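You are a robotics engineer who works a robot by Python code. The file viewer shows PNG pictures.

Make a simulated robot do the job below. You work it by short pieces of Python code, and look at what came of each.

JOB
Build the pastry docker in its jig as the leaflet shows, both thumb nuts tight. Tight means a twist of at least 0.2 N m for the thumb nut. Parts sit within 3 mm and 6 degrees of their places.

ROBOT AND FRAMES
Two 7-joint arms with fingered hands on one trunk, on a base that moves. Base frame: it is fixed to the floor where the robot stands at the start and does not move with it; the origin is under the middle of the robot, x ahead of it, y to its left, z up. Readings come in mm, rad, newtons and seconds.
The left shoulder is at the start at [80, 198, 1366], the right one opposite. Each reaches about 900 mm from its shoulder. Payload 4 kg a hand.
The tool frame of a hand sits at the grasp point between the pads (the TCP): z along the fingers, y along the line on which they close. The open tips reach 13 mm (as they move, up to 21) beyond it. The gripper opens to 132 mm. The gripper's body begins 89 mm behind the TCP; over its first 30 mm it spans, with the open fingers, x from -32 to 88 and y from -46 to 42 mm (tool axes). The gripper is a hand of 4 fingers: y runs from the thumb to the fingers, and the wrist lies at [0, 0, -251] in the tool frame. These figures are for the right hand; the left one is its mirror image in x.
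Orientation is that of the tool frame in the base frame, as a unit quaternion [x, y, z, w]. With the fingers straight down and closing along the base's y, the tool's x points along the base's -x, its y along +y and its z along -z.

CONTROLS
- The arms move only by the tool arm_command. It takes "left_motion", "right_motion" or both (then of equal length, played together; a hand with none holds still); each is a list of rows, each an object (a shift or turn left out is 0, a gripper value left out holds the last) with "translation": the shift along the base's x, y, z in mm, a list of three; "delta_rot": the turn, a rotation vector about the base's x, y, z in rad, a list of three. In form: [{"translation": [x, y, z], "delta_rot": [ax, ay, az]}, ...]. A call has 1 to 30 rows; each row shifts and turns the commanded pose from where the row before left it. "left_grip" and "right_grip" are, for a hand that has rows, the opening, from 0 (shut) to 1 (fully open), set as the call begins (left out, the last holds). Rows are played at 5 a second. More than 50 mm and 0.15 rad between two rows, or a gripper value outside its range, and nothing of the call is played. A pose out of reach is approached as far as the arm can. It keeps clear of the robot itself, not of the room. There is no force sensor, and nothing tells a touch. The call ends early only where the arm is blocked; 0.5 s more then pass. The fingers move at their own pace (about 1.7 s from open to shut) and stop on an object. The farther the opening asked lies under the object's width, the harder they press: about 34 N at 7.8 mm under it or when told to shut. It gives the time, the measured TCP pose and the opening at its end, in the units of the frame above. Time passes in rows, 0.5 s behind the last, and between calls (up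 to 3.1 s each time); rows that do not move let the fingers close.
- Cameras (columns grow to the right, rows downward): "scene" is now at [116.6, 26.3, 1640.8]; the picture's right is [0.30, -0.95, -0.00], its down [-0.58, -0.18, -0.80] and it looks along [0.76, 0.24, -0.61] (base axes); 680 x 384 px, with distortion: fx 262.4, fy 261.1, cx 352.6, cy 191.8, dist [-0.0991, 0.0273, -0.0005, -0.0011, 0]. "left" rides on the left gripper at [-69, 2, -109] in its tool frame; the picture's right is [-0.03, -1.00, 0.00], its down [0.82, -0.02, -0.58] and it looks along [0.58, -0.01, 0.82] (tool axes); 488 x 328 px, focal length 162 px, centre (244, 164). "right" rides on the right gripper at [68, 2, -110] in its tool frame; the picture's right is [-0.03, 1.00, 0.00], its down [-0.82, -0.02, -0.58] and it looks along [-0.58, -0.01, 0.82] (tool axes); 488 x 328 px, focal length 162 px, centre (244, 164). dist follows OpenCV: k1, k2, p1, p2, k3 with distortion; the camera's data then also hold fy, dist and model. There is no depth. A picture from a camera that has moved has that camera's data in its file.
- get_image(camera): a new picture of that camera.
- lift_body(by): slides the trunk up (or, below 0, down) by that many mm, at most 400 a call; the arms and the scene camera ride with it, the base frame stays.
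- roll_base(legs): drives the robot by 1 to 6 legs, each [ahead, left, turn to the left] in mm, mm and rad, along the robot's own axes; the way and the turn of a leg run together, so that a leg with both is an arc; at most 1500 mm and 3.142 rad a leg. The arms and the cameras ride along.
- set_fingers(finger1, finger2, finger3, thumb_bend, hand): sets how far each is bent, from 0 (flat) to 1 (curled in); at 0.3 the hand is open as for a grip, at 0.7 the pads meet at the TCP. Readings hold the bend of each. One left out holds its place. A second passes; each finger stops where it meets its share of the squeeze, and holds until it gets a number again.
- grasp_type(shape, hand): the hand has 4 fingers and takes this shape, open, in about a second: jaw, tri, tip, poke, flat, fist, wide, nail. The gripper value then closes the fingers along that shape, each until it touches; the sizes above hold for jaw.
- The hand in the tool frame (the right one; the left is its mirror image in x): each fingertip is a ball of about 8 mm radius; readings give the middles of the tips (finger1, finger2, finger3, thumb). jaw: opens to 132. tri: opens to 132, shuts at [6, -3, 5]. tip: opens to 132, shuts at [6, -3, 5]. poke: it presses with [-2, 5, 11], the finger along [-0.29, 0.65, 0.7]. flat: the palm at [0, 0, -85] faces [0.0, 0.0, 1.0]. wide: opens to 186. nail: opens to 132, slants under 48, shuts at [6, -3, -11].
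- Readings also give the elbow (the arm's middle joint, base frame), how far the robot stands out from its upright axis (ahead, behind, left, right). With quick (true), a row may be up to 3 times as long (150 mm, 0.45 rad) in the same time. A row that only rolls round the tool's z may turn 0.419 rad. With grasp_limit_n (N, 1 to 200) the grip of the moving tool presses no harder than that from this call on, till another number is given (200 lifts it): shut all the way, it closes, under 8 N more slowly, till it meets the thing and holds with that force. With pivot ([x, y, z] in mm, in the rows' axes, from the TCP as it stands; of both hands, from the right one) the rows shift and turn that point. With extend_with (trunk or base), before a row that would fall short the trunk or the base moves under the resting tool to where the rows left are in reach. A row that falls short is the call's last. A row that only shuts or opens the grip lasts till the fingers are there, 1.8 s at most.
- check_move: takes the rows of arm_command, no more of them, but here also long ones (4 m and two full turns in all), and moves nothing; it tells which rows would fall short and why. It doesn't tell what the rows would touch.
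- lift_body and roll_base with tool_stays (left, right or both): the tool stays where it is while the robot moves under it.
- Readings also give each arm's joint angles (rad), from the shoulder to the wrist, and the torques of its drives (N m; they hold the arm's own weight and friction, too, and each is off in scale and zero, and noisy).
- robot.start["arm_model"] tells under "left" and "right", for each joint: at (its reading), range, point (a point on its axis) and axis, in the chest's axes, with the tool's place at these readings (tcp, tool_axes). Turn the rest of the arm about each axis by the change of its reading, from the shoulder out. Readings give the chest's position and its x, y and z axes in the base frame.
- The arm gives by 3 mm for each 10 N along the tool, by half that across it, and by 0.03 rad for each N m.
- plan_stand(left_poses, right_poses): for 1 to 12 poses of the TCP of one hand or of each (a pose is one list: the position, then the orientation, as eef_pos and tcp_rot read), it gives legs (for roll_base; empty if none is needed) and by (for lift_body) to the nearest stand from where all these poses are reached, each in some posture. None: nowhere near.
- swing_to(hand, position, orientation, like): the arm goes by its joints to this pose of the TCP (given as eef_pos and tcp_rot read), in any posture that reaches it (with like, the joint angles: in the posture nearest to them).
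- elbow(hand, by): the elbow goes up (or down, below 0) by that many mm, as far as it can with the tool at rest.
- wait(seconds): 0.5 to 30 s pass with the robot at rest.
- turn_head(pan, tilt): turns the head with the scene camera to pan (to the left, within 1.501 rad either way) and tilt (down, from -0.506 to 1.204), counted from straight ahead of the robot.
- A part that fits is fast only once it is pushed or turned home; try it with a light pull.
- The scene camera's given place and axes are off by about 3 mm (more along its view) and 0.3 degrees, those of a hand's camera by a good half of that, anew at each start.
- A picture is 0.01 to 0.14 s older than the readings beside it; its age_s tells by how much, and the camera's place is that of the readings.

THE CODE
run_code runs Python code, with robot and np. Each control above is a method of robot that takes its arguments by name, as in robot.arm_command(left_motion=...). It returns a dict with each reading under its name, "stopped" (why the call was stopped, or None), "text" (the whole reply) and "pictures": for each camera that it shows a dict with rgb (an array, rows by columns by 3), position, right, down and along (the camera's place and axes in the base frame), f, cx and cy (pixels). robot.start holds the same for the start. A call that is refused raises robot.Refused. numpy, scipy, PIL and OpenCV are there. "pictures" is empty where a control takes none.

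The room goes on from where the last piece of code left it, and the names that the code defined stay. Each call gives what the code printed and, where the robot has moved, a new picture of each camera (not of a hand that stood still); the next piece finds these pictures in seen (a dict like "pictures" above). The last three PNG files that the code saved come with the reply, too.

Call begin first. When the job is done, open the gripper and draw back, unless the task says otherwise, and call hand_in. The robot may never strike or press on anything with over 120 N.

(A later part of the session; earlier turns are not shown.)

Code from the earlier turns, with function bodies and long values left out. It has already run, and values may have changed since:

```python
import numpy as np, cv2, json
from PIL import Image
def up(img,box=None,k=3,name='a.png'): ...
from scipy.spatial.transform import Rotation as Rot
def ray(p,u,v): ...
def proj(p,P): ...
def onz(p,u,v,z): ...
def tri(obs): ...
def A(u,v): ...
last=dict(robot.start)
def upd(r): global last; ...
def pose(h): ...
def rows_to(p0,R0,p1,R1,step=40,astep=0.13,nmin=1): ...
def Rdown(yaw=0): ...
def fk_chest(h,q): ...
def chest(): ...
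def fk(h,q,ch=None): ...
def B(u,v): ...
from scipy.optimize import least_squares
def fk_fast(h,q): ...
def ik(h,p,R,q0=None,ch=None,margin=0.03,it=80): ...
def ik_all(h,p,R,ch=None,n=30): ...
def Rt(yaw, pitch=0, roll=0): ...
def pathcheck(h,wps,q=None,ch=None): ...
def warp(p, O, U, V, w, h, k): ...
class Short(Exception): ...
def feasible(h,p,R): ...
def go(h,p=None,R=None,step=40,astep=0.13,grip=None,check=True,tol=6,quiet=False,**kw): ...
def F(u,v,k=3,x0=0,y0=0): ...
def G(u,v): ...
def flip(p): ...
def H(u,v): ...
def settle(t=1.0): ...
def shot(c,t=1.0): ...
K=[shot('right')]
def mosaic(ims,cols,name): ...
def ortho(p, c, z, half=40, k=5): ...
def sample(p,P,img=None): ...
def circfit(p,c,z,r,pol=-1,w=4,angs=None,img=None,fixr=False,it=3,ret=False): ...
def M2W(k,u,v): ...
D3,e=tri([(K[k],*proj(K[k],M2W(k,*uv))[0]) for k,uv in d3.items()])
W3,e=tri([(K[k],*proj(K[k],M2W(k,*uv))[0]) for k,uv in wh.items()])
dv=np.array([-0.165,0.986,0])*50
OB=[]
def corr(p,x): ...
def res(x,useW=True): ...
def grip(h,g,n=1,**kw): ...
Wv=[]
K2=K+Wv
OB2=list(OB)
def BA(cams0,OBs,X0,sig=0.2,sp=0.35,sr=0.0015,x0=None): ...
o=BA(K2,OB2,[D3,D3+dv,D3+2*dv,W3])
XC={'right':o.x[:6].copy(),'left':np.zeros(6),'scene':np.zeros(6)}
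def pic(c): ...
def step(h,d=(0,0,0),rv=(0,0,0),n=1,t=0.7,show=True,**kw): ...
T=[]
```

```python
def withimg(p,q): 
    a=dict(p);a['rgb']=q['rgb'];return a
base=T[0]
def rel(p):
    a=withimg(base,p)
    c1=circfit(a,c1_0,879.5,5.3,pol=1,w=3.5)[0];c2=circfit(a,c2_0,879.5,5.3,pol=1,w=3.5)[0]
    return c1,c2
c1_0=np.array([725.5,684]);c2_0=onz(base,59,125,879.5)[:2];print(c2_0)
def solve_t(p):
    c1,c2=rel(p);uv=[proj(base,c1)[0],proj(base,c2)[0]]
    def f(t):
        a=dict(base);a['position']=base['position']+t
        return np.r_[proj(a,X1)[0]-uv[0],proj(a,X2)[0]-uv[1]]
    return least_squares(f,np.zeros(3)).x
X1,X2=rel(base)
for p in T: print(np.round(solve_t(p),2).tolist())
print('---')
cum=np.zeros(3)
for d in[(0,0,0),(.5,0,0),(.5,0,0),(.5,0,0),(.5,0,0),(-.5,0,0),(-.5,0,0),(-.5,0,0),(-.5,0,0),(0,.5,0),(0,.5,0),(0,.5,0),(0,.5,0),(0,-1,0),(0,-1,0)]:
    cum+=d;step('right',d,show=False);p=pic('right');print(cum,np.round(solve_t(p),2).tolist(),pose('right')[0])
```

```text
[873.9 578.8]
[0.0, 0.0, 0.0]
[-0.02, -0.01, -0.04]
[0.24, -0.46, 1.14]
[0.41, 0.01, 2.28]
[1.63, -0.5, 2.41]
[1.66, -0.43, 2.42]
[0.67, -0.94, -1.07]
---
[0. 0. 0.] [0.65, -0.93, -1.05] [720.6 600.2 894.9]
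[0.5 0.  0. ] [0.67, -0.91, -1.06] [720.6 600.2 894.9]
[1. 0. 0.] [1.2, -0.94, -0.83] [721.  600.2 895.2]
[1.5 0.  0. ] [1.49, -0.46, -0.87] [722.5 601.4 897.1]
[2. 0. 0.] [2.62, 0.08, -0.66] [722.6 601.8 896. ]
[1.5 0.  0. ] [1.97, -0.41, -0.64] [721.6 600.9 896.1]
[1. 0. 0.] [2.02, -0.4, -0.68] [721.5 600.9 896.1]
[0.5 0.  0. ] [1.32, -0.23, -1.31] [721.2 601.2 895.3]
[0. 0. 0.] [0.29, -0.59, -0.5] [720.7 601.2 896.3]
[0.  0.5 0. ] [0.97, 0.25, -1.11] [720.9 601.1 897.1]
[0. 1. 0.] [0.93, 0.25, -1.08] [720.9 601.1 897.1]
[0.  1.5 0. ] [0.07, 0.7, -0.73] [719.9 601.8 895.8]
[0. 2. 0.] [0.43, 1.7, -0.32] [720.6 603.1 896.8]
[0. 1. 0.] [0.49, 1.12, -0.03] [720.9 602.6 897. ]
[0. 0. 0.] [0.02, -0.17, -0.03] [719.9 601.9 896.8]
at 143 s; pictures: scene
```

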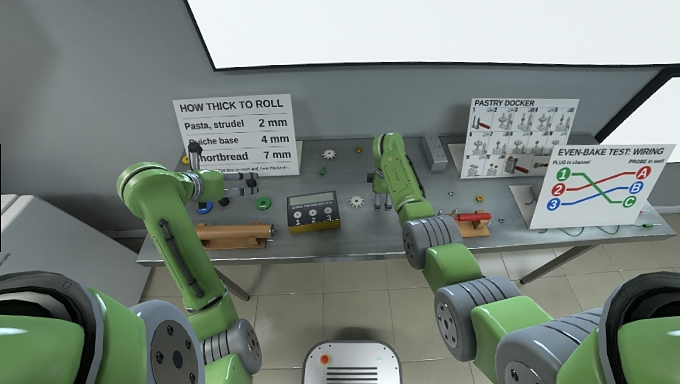

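```python
CMD={}
def sync(h):
    p,R=pose(h);CMD[h]=[p.copy(),R]
sync('right');sync('left')
def go(h,p=None,R=None,step=40,astep=0.13,grip=None,check=True,tol=7,quiet=False,t=0,pad=0,**kw):
    pm,Rm=pose(h);p0,R0=CMD[h]
    if np.linalg.norm(pm-p0)>tol+3 or (Rm*R0.inv()).magnitude()>0.06:
        print('resync',h,pm-p0);sync(h);p0,R0=CMD[h]
    if p is None:p=p0
    if R is None:R=R0
    p=np.array(p,float)
    rows=rows_to(p0,R0,p,R,step,astep)+[{}]*pad
    if check and (np.linalg.norm(p-p0)>15 or (R*R0.inv()).magnitude()>0.1):
        w,q=feasible(h,p,R)
        if w>5: raise Short(f'not feasible {w:.1f} q={np.round(q,2).tolist()}')
    for i in range(0,len(rows),30):
        a={h+'_motion':rows[i:i+30]}
        if grip is not None:a[h+'_grip']=grip
        r=upd(robot.arm_command(**a,**kw))
        if r['stopped']:break
    CMD[h]=[p.copy(),R]
    if t:settle(t)
    p2,R2=pose(h)
    e=p2-p;er=(R2*R.inv()).as_rotvec()
    if not quiet: print(h,'cmd',p,'err',e,'rot',np.round(er,3).tolist(),'w',last[h+'_grip_width'],'tipz',[a[2] for a in last[h+'_fingertips']])
    if r['stopped'] or 'out of reach' in r['text'] or np.linalg.norm(e)>tol or np.linalg.norm(er)>0.06:
        print(r['text']);sync(h);raise Short('fell short')
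    return r
def mv(h,d,**kw): return go(h,CMD[h][0]+np.array(d,float),**kw)
go('right',[720,602,882],Rt(90,0),step=8,t=0.7)
for z in[878,876,874,872,870,868]:
    go('right',[720,602,z],step=4,t=0.7)
    print(last['right_joint torques'])
    if pose('right')[0][2]-z>1.8:break
```

```text
right cmd [720. 602. 882.] err [1.5 0.2 1.2] rot [0.003, -0.003, -0.001] w 48.2 tipz [-10.6, -11.2, -10.7, -10.4]
right cmd [720. 602. 878.] err [ 1.5  0.5 -0.2] rot [0.003, -0.003, -0.001] w 48.2 tipz [-10.6, -11.2, -10.7, -10.4]
[0.11, 20.2, 10.47, 6.69, -0.15, -0.04, -0.03]
right cmd [720. 602. 876.] err [ 1.4 -0.7  0.3] rot [0.003, -0.003, -0.001] w 48.2 tipz [-10.6, -11.2, -10.7, -10.4]
[0.01, 20.55, 10.44, 6.57, -0.16, -0.05, -0.02]
right cmd [720. 602. 874.] err [ 1.  -0.8 -1. ] rot [0.003, -0.003, -0.001] w 48.2 tipz [-10.6, -11.2, -10.7, -10.4]
[0.15, 20.78, 10.24, 6.41, -0.13, -0.06, -0.02]
right cmd [720. 602. 872.] err [-0.3 -0.1 -0.1] rot [-0.0, -0.003, -0.003] w 48.2 tipz [-10.6, -11.2, -10.7, -10.4]
[0.1, 20.25, 10.53, 6.6, -0.15, -0.05, -0.01]
right cmd [720. 602. 870.] err [ 1.8 -0.4 -1.1] rot [-0.0, -0.003, -0.003] w 48.2 tipz [-10.6, -11.2, -10.7, -10.4]
[0.14, 20.67, 10.34, 6.56, -0.16, -0.06, -0.01]
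right cmd [720. 602. 868.] err [ 0.7 -0.9  0.1] rot [-0.0, -0.003, -0.003] w 48.2 tipz [-10.6, -11.2, -10.7, -10.4]
[0.06, 20.32, 10.37, 6.62, -0.14, -0.05, -0.01]
at 153 s; pictures: scene, right
```

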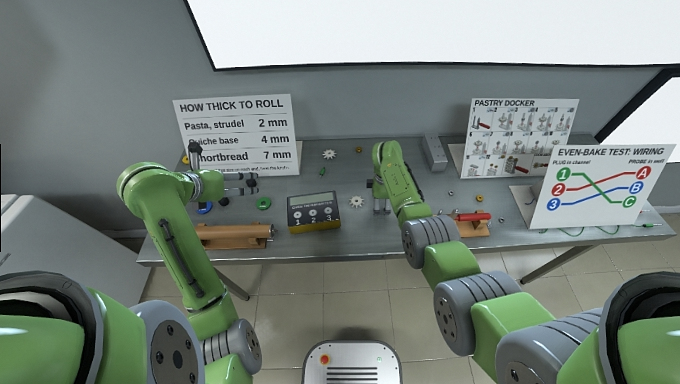

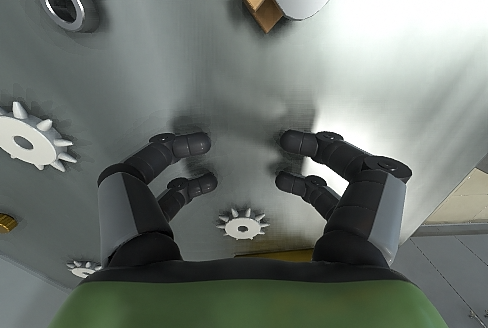

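```python
for z in[866.5,865,863.5,862,860.5]:
    go('right',[720,602,z],step=4,t=0.7)
    tq=last['right_joint torques'];print(tq)
    if tq[1]<19.2:break
Tt=pic('right')
go('right',[720,602,900],step=8,t=0.7)
```

```text
right cmd [720.  602.  866.5] err [ 0.9 -0.6  1.6] rot [-0.0, -0.003, -0.003] w 48.1 tipz [-10.6, -11.2, -11.3, -10.4]
[0.23, 19.54, 9.1, 5.68, -0.27, -0.12, 0.0]
right cmd [720. 602. 865.] err [ 1.3 -0.6  3. ] rot [0.0, 0.0, -0.003] w 48.3 tipz [-10.6, -11.2, -11.3, -10.4]
[0.21, 17.76, 9.13, 5.83, -0.41, -0.39, 0.01]
right cmd [720. 602. 900.] err [ 0.8 -0.6 -1.2] rot [-0.0, -0.003, -0.003] w 48.3 tipz [-10.6, -11.2, -11.3, -10.4]
at 157 s; pictures: scene, right
```

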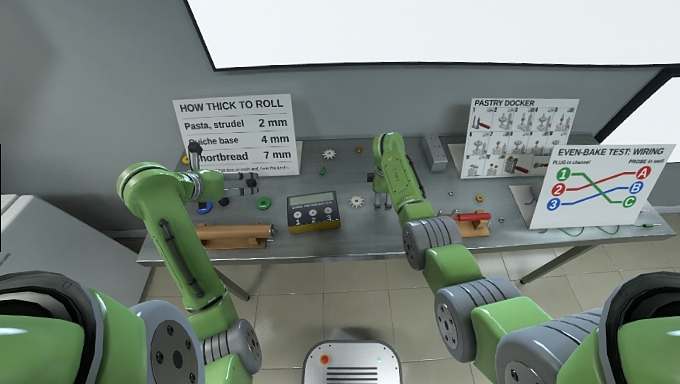

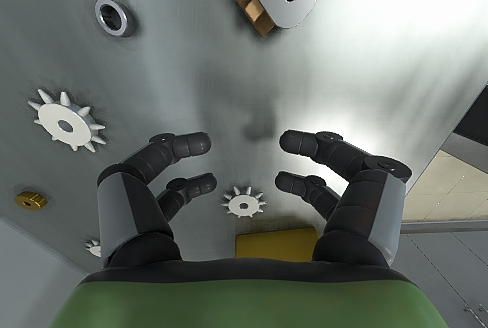

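```python
ZT=870.5
allp=K+Wv+[T[0],T[2],T[3],T[4],T[6]]
ts=[];rs=[]
for p in allp:
    q=p.get('raw',p)
    Rc=np.array([q['right'],q['down'],q['along']]).T;Rtool=Rot.from_quat(p['q']).as_matrix()
    ts.append(Rtool.T@(q['position']-p['tcp']));rs.append(Rot.from_matrix(Rtool.T@Rc))
t0=np.mean(ts,0);R0c=Rot.concatenate(rs).mean().as_matrix();print(t0,np.round(R0c,3).tolist())
MT={'right':(t0+R0c@XC['right'][:3],R0c@Rot.from_rotvec(XC['right'][3:]).as_matrix())};print(MT['right'][0])
def vcam(p,pos,R):
    t,Rc=MT[p['hand']];q=dict(p);M=R.as_matrix()
    q['position']=np.array(pos)+M@t;q['right'],q['down'],q['along']=(M@Rc).T;return q
def toolcam(p): return vcam(p,np.zeros(3),Rot.identity())
def cshot(h='right',t=0.8):
    p=shot(h,t) if t else pic(h)
    q=vcam(p,*CMD[h]);q['meas']=p;q['cmd']=(CMD[h][0].copy(),CMD[h][1]);return q
def draw(p,curves,box,k=6,name=None,flipit=True):
    x0,y0,x1,y1=box
    im=cv2.resize(p['rgb'][y0:y1,x0:x1],None,fx=k,fy=k,interpolation=cv2.INTER_CUBIC).copy()
    for c in curves:
        col=(255,0,0)
        if isinstance(c,tuple):c,col=c
        m=(proj(p,c)-[x0,y0]+0.5)*k-0.5
        for u,v in m: cv2.circle(im,(int(round(u)),int(round(v))),1,col,-1)
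    if flipit:im=im[::-1,::-1].copy()
    if name:Image.fromarray(im).save(name)
    return im
def circ(c,r,n=36):
    a=np.linspace(0,2*np.pi,n,endpoint=False);return np.array(c,float)+r*np.stack([np.cos(a),np.sin(a),0*a],1)
def sph(p,c,r=8,n=36):
    d=np.array(c)-p['position'];L=np.linalg.norm(d);d/=L;u=np.cross(d,[0,1,0]);u/=np.linalg.norm(u);v=np.cross(d,u)
    a=np.linspace(0,2*np.pi,n,endpoint=False);return np.array(c)+r*L/np.sqrt(L*L-r*r)*(np.cos(a)[:,None]*u+np.sin(a)[:,None]*v)
p=cshot();tc=toolcam(p);print(p['tips'])
tips=np.array([[18,31.5,-10.7],[-18,31.5,-10.7],[-18,-31.5,-10.7],[18,-31.5,-10.7]])
_=draw(tc,[sph(tc,c) for c in tips],(160,115,330,215),8,'a.png')
```

```text
[  68.4    1.5 -109.2] [[-0.025, -0.816, -0.577], [1.0, -0.021, -0.014], [-0.0, -0.578, 0.816]]
[  70.6    0.5 -111. ]
[[ 17.8  31.8 -10.6]
 [-17.6  31.6 -11.2]
 [-18.  -32.7 -11.3]
 [ 17.6 -32.4 -10.4]]
at 158 s; pictures: scene, a.png
```

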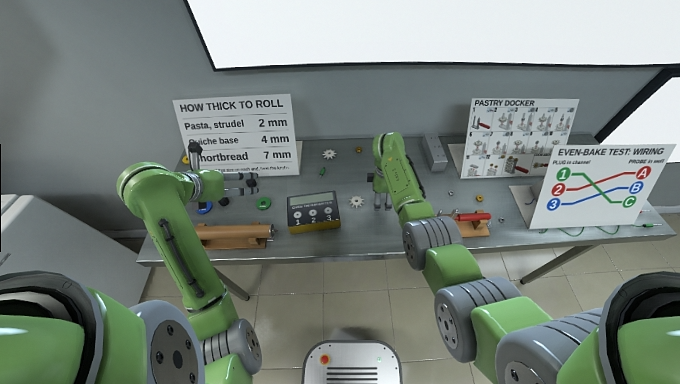

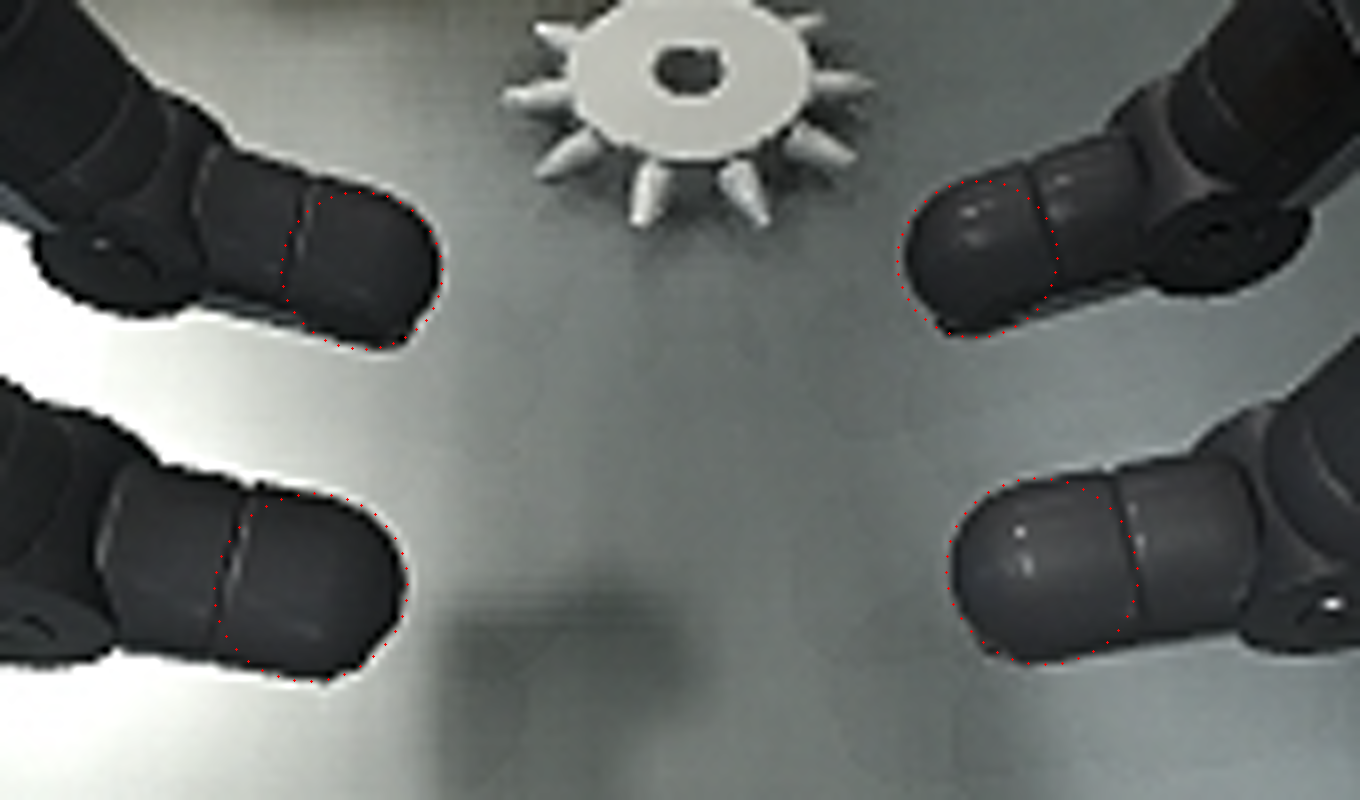

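```python
go('right',[720,602,1020],Rt(90,0),quiet=True)
r=upd(robot.roll_base(legs=[[-50,-100,0]]));settle();sync('right');sync('left');print(pose('right')[0],last['chest position'])
grip('right',0.7)
JV=[]
for p,R in[([620,450,1022],Rt(92,0)),([620,370,1022],Rt(92,0)),([590,405,1022],Rt(2,0)),([620,405,1022],Rt(-45,0)),([620,450,1022],Rt(-88,0))]:
    go('right',p,R,quiet=True);JV.append(cshot());print(JV[-1]['meas']['tcp']-CMD['right'][0],JV[-1]['meas']['position']-JV[-1]['position'])
def crop(p,P,half=30,k=8,curves=[],halfv=None):
    u,v=proj(p,P)[0];u,v=int(round(u)),int(round(v));hv=halfv or half
    box=(max(0,u-half),max(0,v-hv),min(488,u+half),min(328,v+hv))
    return draw(p,curves,box,k),box
ims=[crop(p,[620,429.5,985],20,8)[0] for p in JV]+[crop(p,[621.5,381.5,985],20,8)[0] for p in JV]
mosaic(ims,5,'a.png')
```

```text
[ 668.2  505.1 1021. ] [57.3, 605.1, 1411.2]
w 88.2 [[17.7, 52.4, 4.9], [-18.1, 53.1, 4.7], [-18.3, -52.9, 5.3], [18.4, -54.2, 5.1]] [0.42, 0.42, 0.43, 0.43]
[ 1.1 -2.1  1. ] [ 1.  -0.8  0.7]
[ 0.5 -3.   1.4] [ 0.4 -2.6  2.2]
[ 0.7 -0.2 -1.3] [ 2.3 -0.1 -0.3]
[ 0.9 -1.6  0.2] [1.5 0.9 1. ]
[ 1.1 -1.1 -0.1] [ 1.8 -1.6  1.2]
at 177 s; pictures: scene, right, left, a.png
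```

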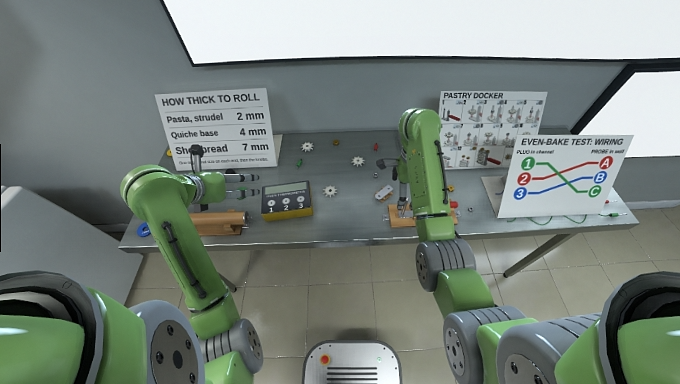

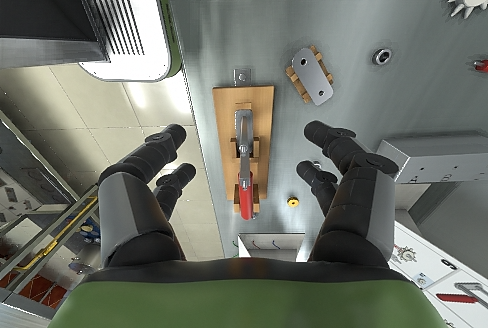

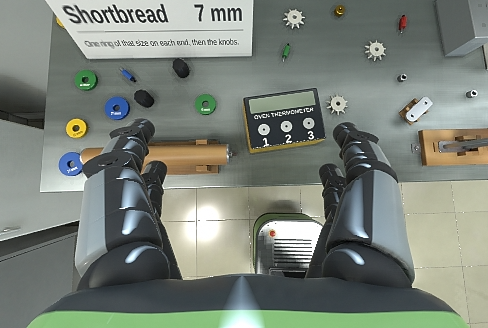

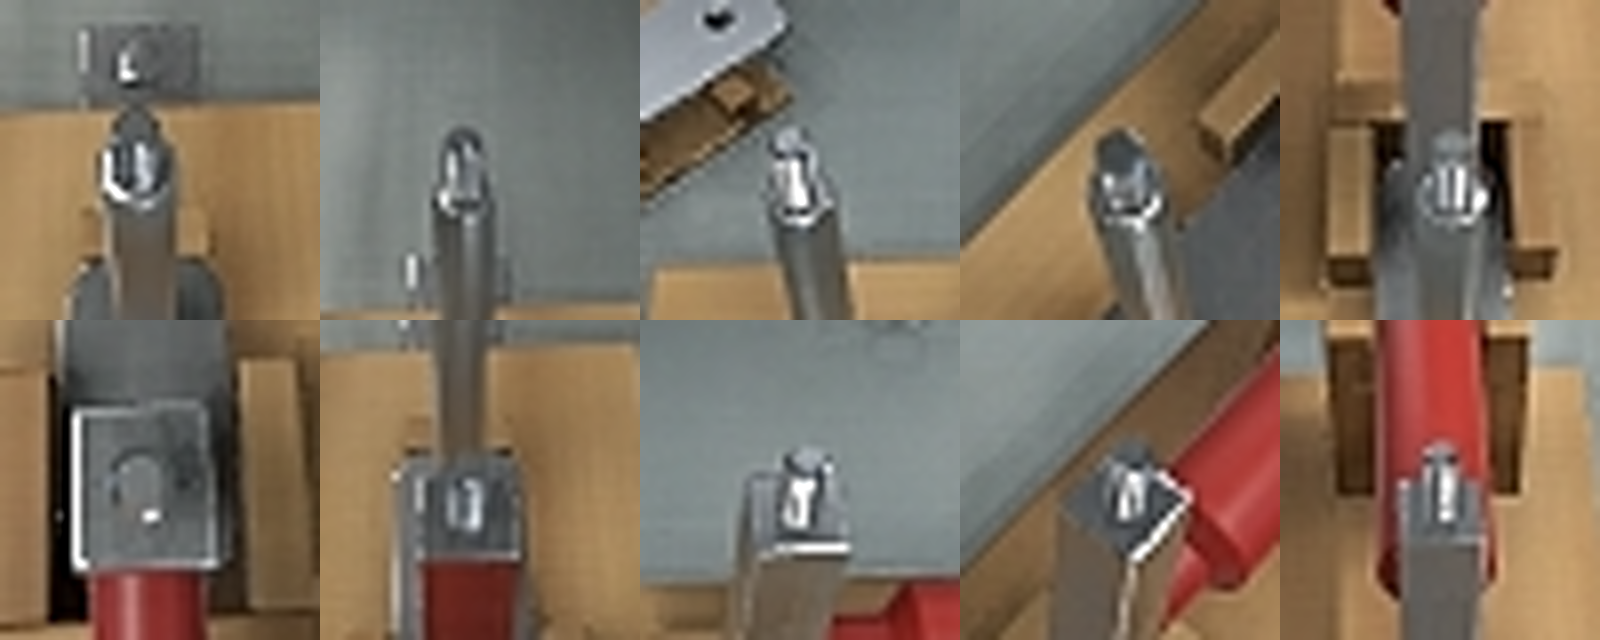

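```python
wp=[([600,420,1080],Rt(0,0)),([620,410,1090],Rt(0,45)),([640,405,1075],Rt(0,85))]
pathcheck('right',wp)
for p,R in wp: go('right',p,R,quiet=True)
SV=[cshot()];print(SV[0]['position'],proj(SV[0],[[620,429.5,985],[621.5,381.5,985]]))
```

```text
[ 600.  420. 1080.] worst 0.0 [-0.03, 0.03, 1.25, 0.73, 2.02, 2.67, 0.47]
[ 620.  410. 1090.] worst 0.0 [-0.02, -0.38, 0.8, 1.76, 2.63, 1.66, 1.08]
[ 640.  405. 1075.] worst 7.3 [-0.03, -0.03, -0.45, 2.2, 2.86, 0.28, 1.71]
Traceback (most recent call last):
  File "code34", line 4, in <module>
    for p,R in wp: go('right',p,R,quiet=True)
                   ~~^^^^^^^^^^^^^^^^^^^^^^^^
  File "code30", line 16, in go
    if w>5: raise Short(f'not feasible {w:.1f} q={np.round(q,2).tolist()}')
            ^^^^^^^^^^^^^^^^^^^^^^^^^^^^^^^^^^^^^^^^^^^^^^^^^^^^^^^^^^^^^^^
Short: not feasible 6.8 q=[-0.03, -0.02, -0.45, 2.16, 2.86, 0.23, 1.73]
at 181 s; pictures: scene, right
```

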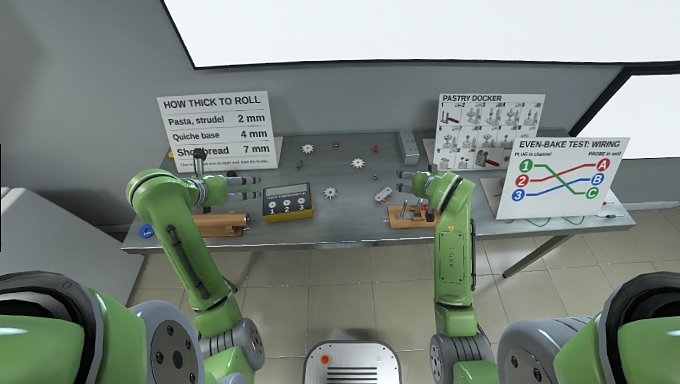

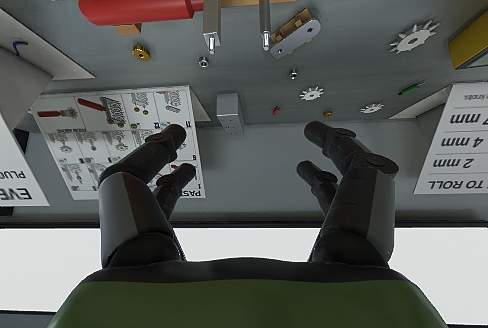

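```python
grip('right',1.0)
wp=[([640,405,1080],Rt(0,68)),([670,405,1045],Rt(0,68))]
pathcheck('right',wp)
for p,R in wp: go('right',p,R,quiet=True)
SV=[cshot()];print(SV[0]['position'],SV[0]['meas']['position'],proj(SV[0],[[620,429.5,985],[621.5,381.5,985]]))
Image.fromarray(warp(SV[0],[620,445,1005],[0.035,-1,0],[0,0,-1],80,50,16)).save('a.png')
```

```text
w 131.5 [[17.1, 73.6, 5.5], [-17.5, 74.5, 4.9], [-18.1, -73.7, 4.5], [18.4, -73.8, 5.4]] [0.3, 0.3, 0.3, 0.3]
[ 640.  405. 1080.] worst 3.9 [-0.02, -0.06, -0.21, 2.24, 2.86, 0.91, 1.37]
[ 670.  405. 1045.] worst 6.9 [-0.03, 0.0, -0.21, 2.05, 2.86, 0.78, 1.44]
t: 184.2
left_eef_pos: [551.7, 923.5, 1146.7]
left_tcp_rot: [-0.001, 0.94, 0.001, 0.342]
left_grip_width: 132.1
left_shape: jaw
left_bend: [0.3, 0.3, 0.3, 0.3]
left_fingertips: [[-18.2, 74.3, 5.4], [17.8, 74.1, 5.4], [18.0, -73.7, 5.3], [-17.6, -74.2, 5.2]]
left_joint angles: [0.447, -0.407, 0.967, 1.862, 1.059, -2.201, 2.056]
left_joint torques: [2.41, 9.12, 10.79, 6.18, 0.15, 0.42, 0.14]
left_elbow: [183.3, 824.3, 1133.6]
right_eef_pos: [638.5, 405.4, 1079.5]
right_tcp_rot: [0.004, 0.841, -0.002, 0.54]
right_grip_width: 131.6
right_shape: nail
right_bend: [0.3, 0.3, 0.3, 0.3]
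right_fingertips: [[17.1, 73.6, 5.5], [-17.5, 74.5, 4.9], [-18.1, -73.7, 4.5], [18.4, -73.8, 5.4]]
right_joint angles: [-0.007, -0.398, 0.475, 1.92, 2.862, 0.995, 1.321]
right_joint torques: [0.11, 6.66, 7.53, 7.34, -0.06, -0.73, -0.02]
right_elbow: [116.8, 407.0, 1091.1]
right hand out of reach, approached as far as the arm can: row 4 (row 4: joint 5 at its end (1 is at the shoulder); short by 3.0 mm and 0.052 rad)
right joints allow a turn about the tool's z of: [1.571, -4.189]
trunk travel left (down, up): [-840.0, 0.0]
robot x, y, heading: [53.0, 606.1, -0.007]
stands out: [611.0, 275.0, 405.0, 279.0]
chest position: [54.6, 605.1, 1410.6]
chest axes: [[1.0, -0.0042, -0.0013], [0.0042, 1.0, -0.0003], [0.0013, 0.0003, 1.0]]
head pan, tilt: [-0.002, 0.951]
Traceback (most recent call last):
  File "code35", line 5, in <module>
    for p,R in wp: go('right',p,R,quiet=True)
                   ~~^^^^^^^^^^^^^^^^^^^^^^^^
  File "code30", line 28, in go
    print(r['text']);sync(h);raise Short('fell short')
                             ^^^^^^^^^^^^^^^^^^^^^^^^^
Short: fell short
at 184 s; pictures: scene, right
```

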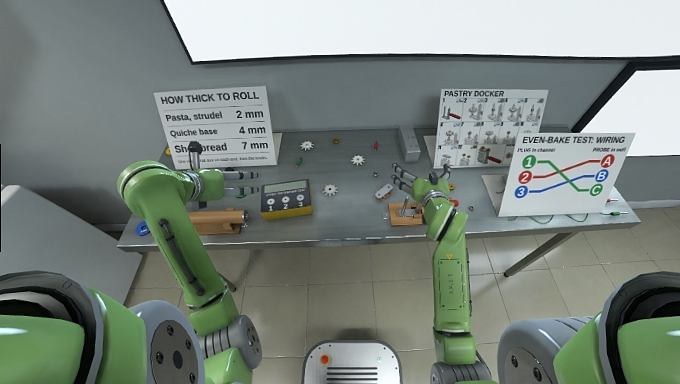

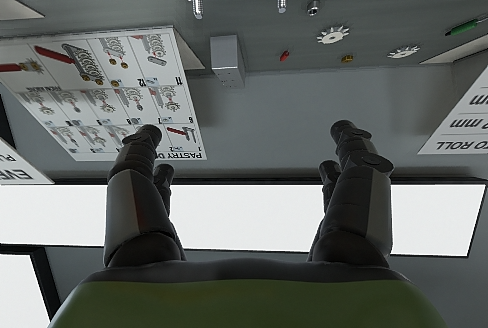

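```python
go('right',[640,405,1080],Rt(0,60),quiet=True)
r=upd(robot.lift_body(by=-40));settle();sync('right');sync('left');print(pose('right')[0])
go('right',[665,405,1040],Rt(0,58))
SV=[cshot()];print(SV[0]['position'],SV[0]['meas']['position'],proj(SV[0],[[620,429.5,985],[621.5,381.5,985]]))
Image.fromarray(warp(SV[0],[620,445,1005],[0.035,-1,0],[0,0,-1],80,50,16)).save('a.png')
```

```text
[ 640.6  405.2 1039.8]
right cmd [ 665.  405. 1040.] err [0.  0.  0.4] rot [0.0, -0.003, 0.0] w 131.6 tipz [5.5, 4.9, 4.5, 5.4]
[ 533.5  405.5 1038.9] [ 533.8  406.5 1039.3] [[290.4  48. ]
 [197.9  52.5]]
at 189 s; pictures: scene, right, left, a.png
```

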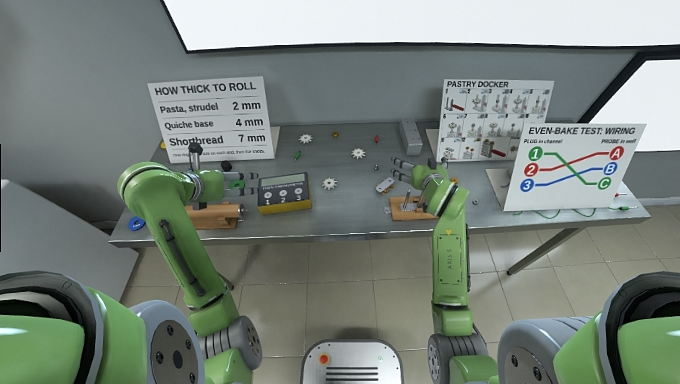

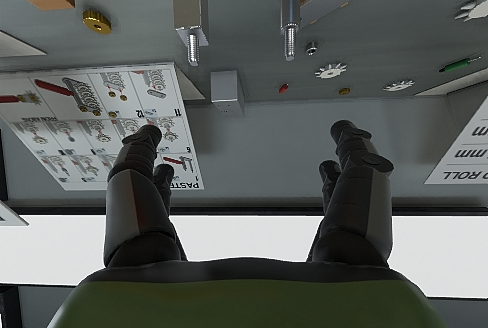

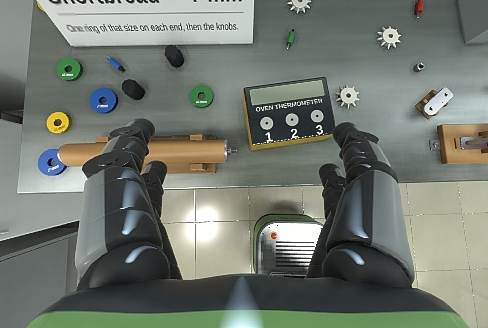

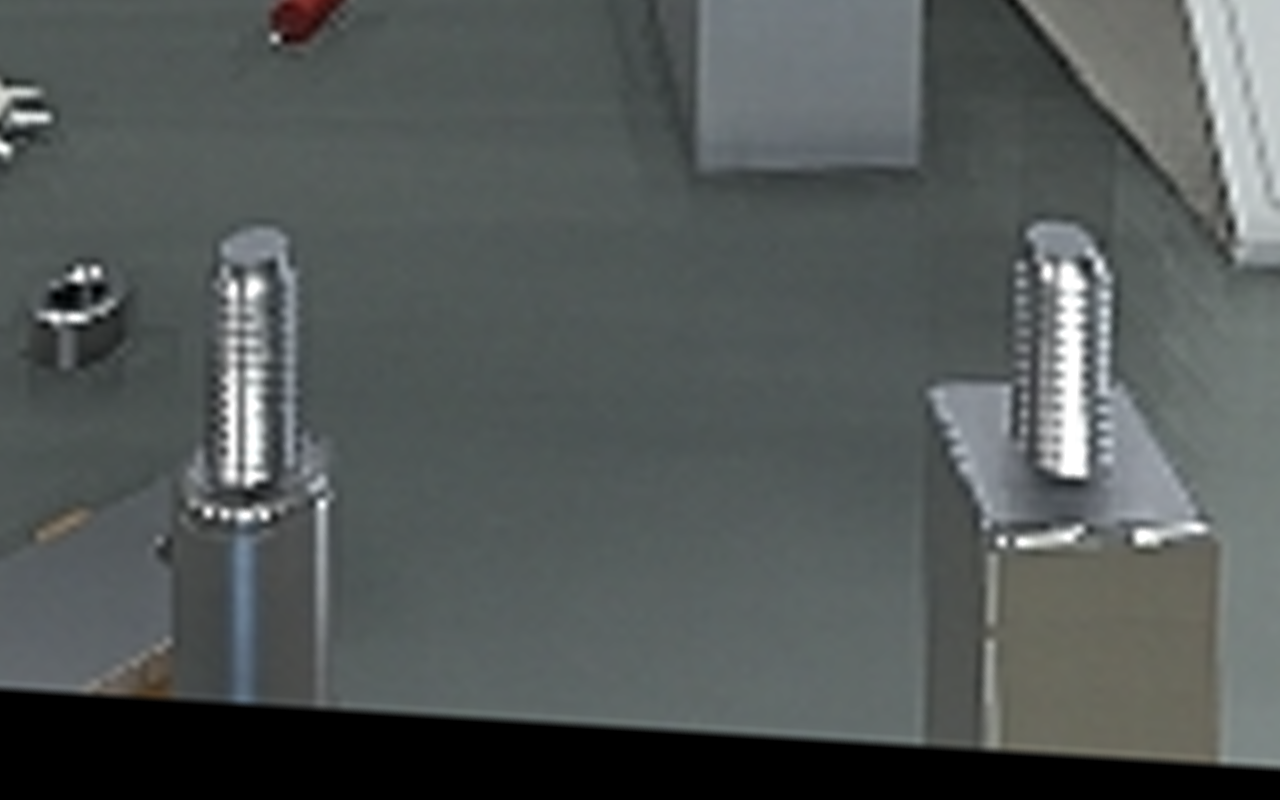

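```python
def uncrop(p,P,half,k,u,v,halfv=None):
    uu,vv=proj(p,P)[0];uu,vv=int(round(uu)),int(round(vv));hv=halfv or half
    x1,y1=min(488,uu+half),min(328,vv+hv)
    return x1-1-((u+0.5)/k-0.5),y1-1-((v+0.5)/k-0.5)
def svp(u,v): return proj(SV[0],np.array([620,445,1005])+u/16*np.array([0.035,-1,0])+v/16*np.array([0,0,-1]))[0]
ax={0:(135,125),1:(143,145),2:(149,140),3:(162,152),4:(172,143)}
po={0:(137,150),2:(163,141),3:(170,132),4:(160,132)}
oa=[(JV[i]['meas'],*uncrop(JV[i],[620,429.5,985],20,8,*uv)) for i,uv in ax.items()]+[(SV[0]['meas'],*svp(255,246))]
op=[(JV[i]['meas'],*uncrop(JV[i],[621.5,381.5,985],20,8,*uv)) for i,uv in po.items()]+[(SV[0]['meas'],*svp(1058,241))]
print(tri(oa),tri(op))
go('right',[640,405,1080],Rt(0,50),quiet=True)
go('right',[620,405,1080],Rt(0,15),quiet=True)
go('right',[620,430,1030],Rt(40,0),quiet=True)
go('right',[620,430,1010],Rt(92,0),grip=0.5)
REF=cshot()
mosaic([ortho(p['meas'],(621,405),975.6,45,8) for p in (JV[0],REF)],2,'a.png')
```

```text
(array([619.2, 429.2, 991. ]), [1.7, 2.0, 1.4, 0.9, 0.5, 0.3]) (array([621.4, 380.5, 991.8]), [1.0, 0.6, 0.3, 0.6, 0.6])
right cmd [ 620.  430. 1010.] err [-1.6  0.3  0. ] rot [-0.0, 0.006, 0.008] w 66.0 tipz [1.4, 2.4, 1.3, 2.4]
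at 195 s; pictures: scene, right, a.png
```

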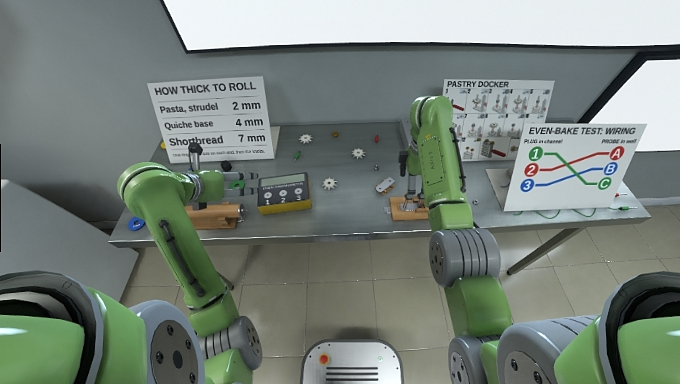

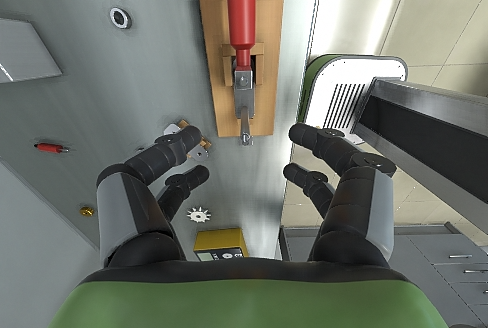

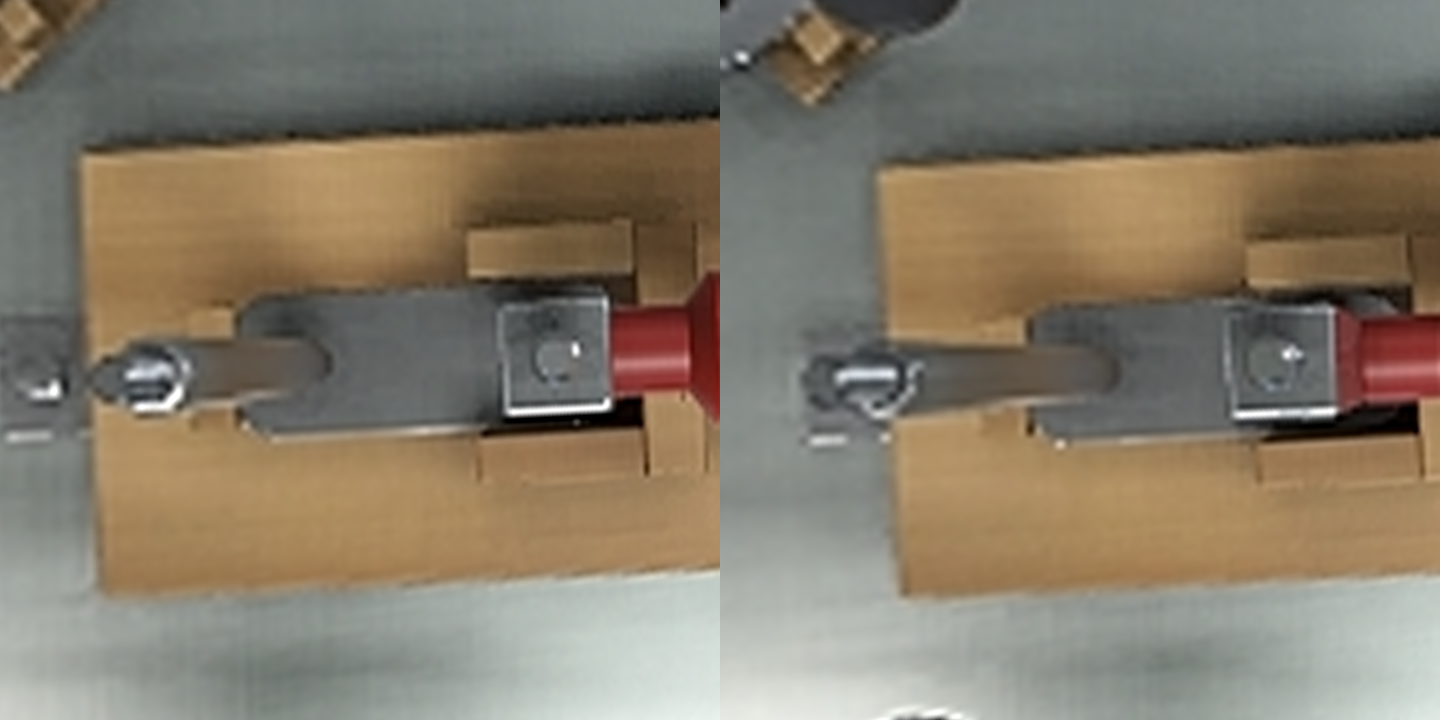

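```python
AX=np.array([619.0,430.2]);PO=np.array([621.4,380.3]);ZS=977.4;ZW=878.6
def findwheel(p,c,z=ZW,search=15):
    k=3;half=search+20
    im=ortho(p,c,z,half,k).astype(np.float32).mean(2)
    yy,xx=np.mgrid[-17*k:17*k+1,-17*k:17*k+1];rr=np.hypot(xx,yy)/k
    tm=(rr>5.3).astype(np.float32);mask=(rr<17).astype(np.float32)
    w=np.where(rr<5,-1/np.sum(rr<5),np.where((rr>6)&(rr<16),1/np.sum((rr>6)&(rr<16)),0)).astype(np.float32)
    sc=cv2.matchTemplate(im,w,cv2.TM_CCORR);v,u=np.unravel_index(sc.argmax(),sc.shape)
    c0=np.array([c[0]+half-(v+17*k)/k,c[1]+half-(u+17*k)/k])
    ch,rh,e=circfit(p,c0,z,5.3,pol=1,w=2)
    co,ro,e2=circfit(p,ch,z,18,pol=-1,w=1.6)
    a=np.radians(np.arange(0,360,1.0));acc=0
    for r in(21,22.5,24):
        P=np.stack([ch[0]+r*np.cos(a),ch[1]+r*np.sin(a),np.full_like(a,z-4)],1)
        acc=acc+np.sum(sample(p,P)*np.exp(10j*a))
    return dict(c=ch[:2],rh=rh,e=e,co=co[:2],ro=ro,e2=e2,ph=np.degrees(np.angle(acc))/10,sc=float(sc.max()))
def pw(f): print({k:(np.round(v,2).tolist()) for k,v in f.items()})
go('right',[720,660,1010],Rt(110,0),grip=0.365,quiet=True)
go('right',[725,685,915],Rt(110,0),step=25)
p=cshot();f=findwheel(p,[725,685]);pw(f);pw(findwheel(p['meas'],[725,685]))
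Image.fromarray(ortho(p,f['c'],ZW,50,8)).save('a.png')
```

```text
Traceback (most recent call last):
  File "code38", line 20, in <module>
    go('right',[725,685,915],Rt(110,0),step=25)
    ~~^^^^^^^^^^^^^^^^^^^^^^^^^^^^^^^^^^^^^^^^^
  File "code30", line 16, in go
    if w>5: raise Short(f'not feasible {w:.1f} q={np.round(q,2).tolist()}')
            ^^^^^^^^^^^^^^^^^^^^^^^^^^^^^^^^^^^^^^^^^^^^^^^^^^^^^^^^^^^^^^^
Short: not feasible 37.3 q=[-0.44, 1.18, -0.16, 0.42, 2.64, 1.71, -0.41]
at 198 s; pictures: scene, right
```

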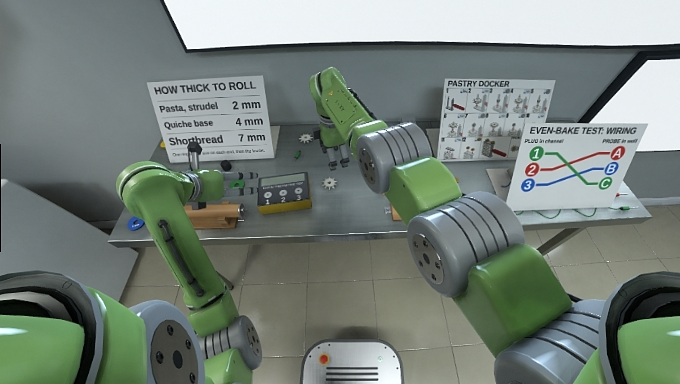

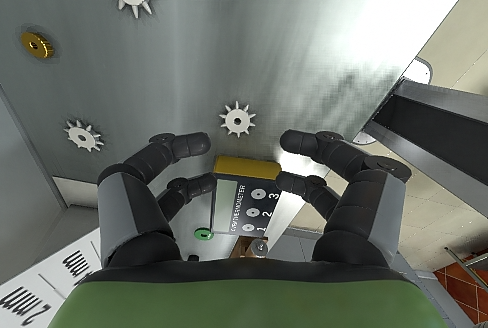

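```python
def base(dx=0,dy=0,dth=0,legs=None,**kw):
    r=upd(robot.roll_base(legs=legs or [[dx,dy,dth]],**kw));settle();sync('right');sync('left')
    print('base',last['robot x, y, heading'],'chest',last['chest position'],'R',pose('right')[0],'L',pose('left')[0],last['stands out'])
    return r
def lift(by,**kw):
    r=upd(robot.lift_body(by=by,**kw));settle();sync('right');sync('left');print('chest',last['chest position'],last['trunk travel left (down, up)']);return r
go('left',[560,900,1240],Rt(10,60))
for cz in(1330,1372,1410):
    for z in(868,920,1030):
        ok=[]
        for d in range(300,700,10):
            q,ep,er=ik('right',[77+d,-198,z],Rt(90,0),[0,0.3,0.7,0.9,2.2,2.4,0],(np.array([0,0,cz]),np.eye(3)),margin=0.05)
            if ep<1 and er<0.005:ok.append(d)
        print(cz,z,min(ok),max(ok))
base(60,150)
lift(25)
go('right',[725,700,1030],Rt(110,0))
go('right',[725,685,915],Rt(110,0),step=25)
p=cshot();f=findwheel(p,[725,685]);pw(f);pw(findwheel(p['meas'],[725,685]))
Image.fromarray(ortho(p,f['c'],ZW,50,8)).save('a.png')
```

```text
left cmd [ 560.  900. 1240.] err [-2.2  0.8 -1.9] rot [-0.001, 0.002, 0.008] w 132.1 tipz [5.4, 5.4, 5.3, 5.2]
1330 868 300 610
1330 920 300 620
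1330 1030 430 640
1372 868 300 590
1372 920 300 610
1372 1030 350 640
1410 868 300 570
1410 920 300 600
1410 1030 300 630
base [116.6, 758.3, -0.003] chest [117.8, 758.1, 1369.9] R [ 783.2  813.6 1010.6] L [ 620.2 1052.3 1238.1] [748.0, 275.0, 384.0, 286.0]
chest [119.4, 757.9, 1391.4] [-804.0, 36.0]
right cmd [ 725.  700. 1030.] err [-1.9  1.4  1.1] rot [-0.0, -0.0, 0.002] w 48.5 tipz [-10.5, -11.1, -11.0, -11.6]
right cmd [725. 685. 915.] err [-1.7  0.8 -0.2] rot [-0.0, 0.003, 0.002] w 48.5 tipz [-10.5, -11.1, -11.0, -11.6]
{'c': [705.21, 702.9], 'rh': 5.93, 'e': 0.25, 'co': [705.59, 701.47], 'ro': 18.83, 'e2': 0.32, 'ph': 0.7, 'sc': 12.56}
{'c': [741.87, 688.9], 'rh': 5.53, 'e': 0.28, 'co': [740.71, 688.93], 'ro': 18.27, 'e2': 0.26, 'ph': -15.95, 'sc': 5.09}
at 210 s; pictures: scene, right, left, a.png
```

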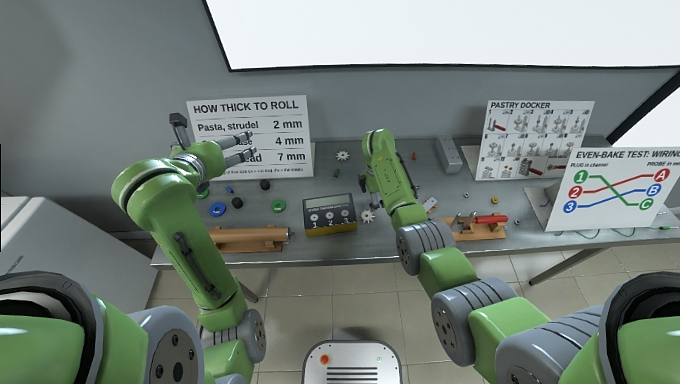

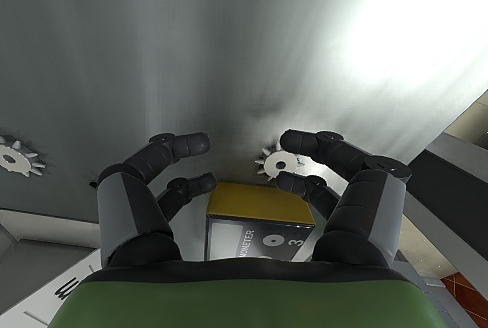

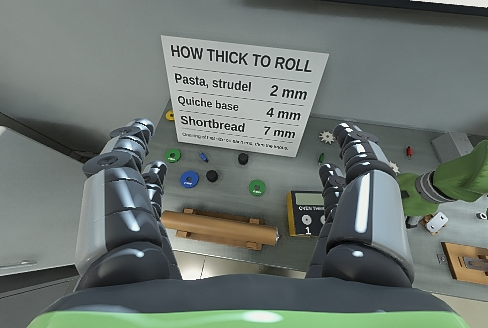

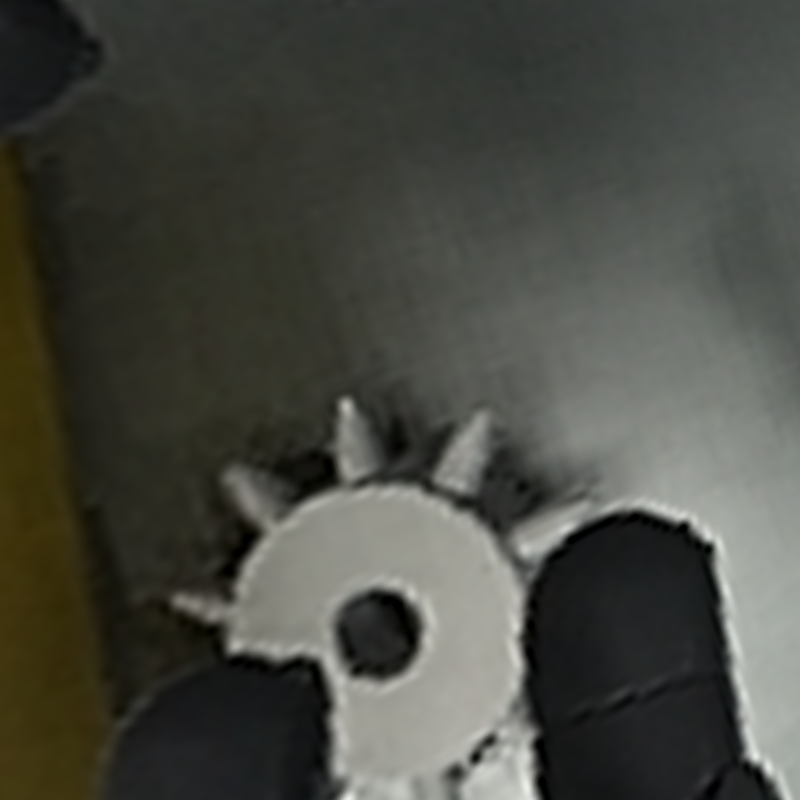

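```python
go('right',[725,685,960],step=25,quiet=True)
go('right',[680,695,965],Rt(100,0),quiet=True)
p=cshot();f=findwheel(p,[676,706]);pw(f)
c,r_,e=circfit(p['meas'],[656.7,779.8],925.2,12.5);print('thermometer disc',c,r_,e)
sc=pic('scene')
for n,P in dict(w1=(954,790,879),w2=(875,578,879),nut1=(980,670,880),sp1=(802,513,882),sp3=(755,336,882),nut2=(733,235,880),sp2=(643,175,882)).items(): print(n,proj(sc,P)[0])
Image.fromarray(ortho(p,f['c'],ZW,70,6)).save('a.png')
up(sc['rgb'],(280,130,560,260),5,'b.png')
```

```text
{'c': [674.55, 706.35], 'rh': 5.45, 'e': 0.1, 'co': [674.6, 706.44], 'ro': 18.78, 'e2': 0.18, 'ph': 13.09, 'sc': 159.56}
thermometer disc [658.6 778.3 925.2] 12.451516275094066 0.0995699136180809
w1 [343.3 154.3]
w2 [398.  169.1]
nut1 [372.9 149.4]
sp1 [417.7 183.6]
sp3 [467.3 193.7]
nut2 [495.2 198.8]
sp2 [519.7 219.8]
at 212 s; pictures: scene, right, a.png, b.png
```

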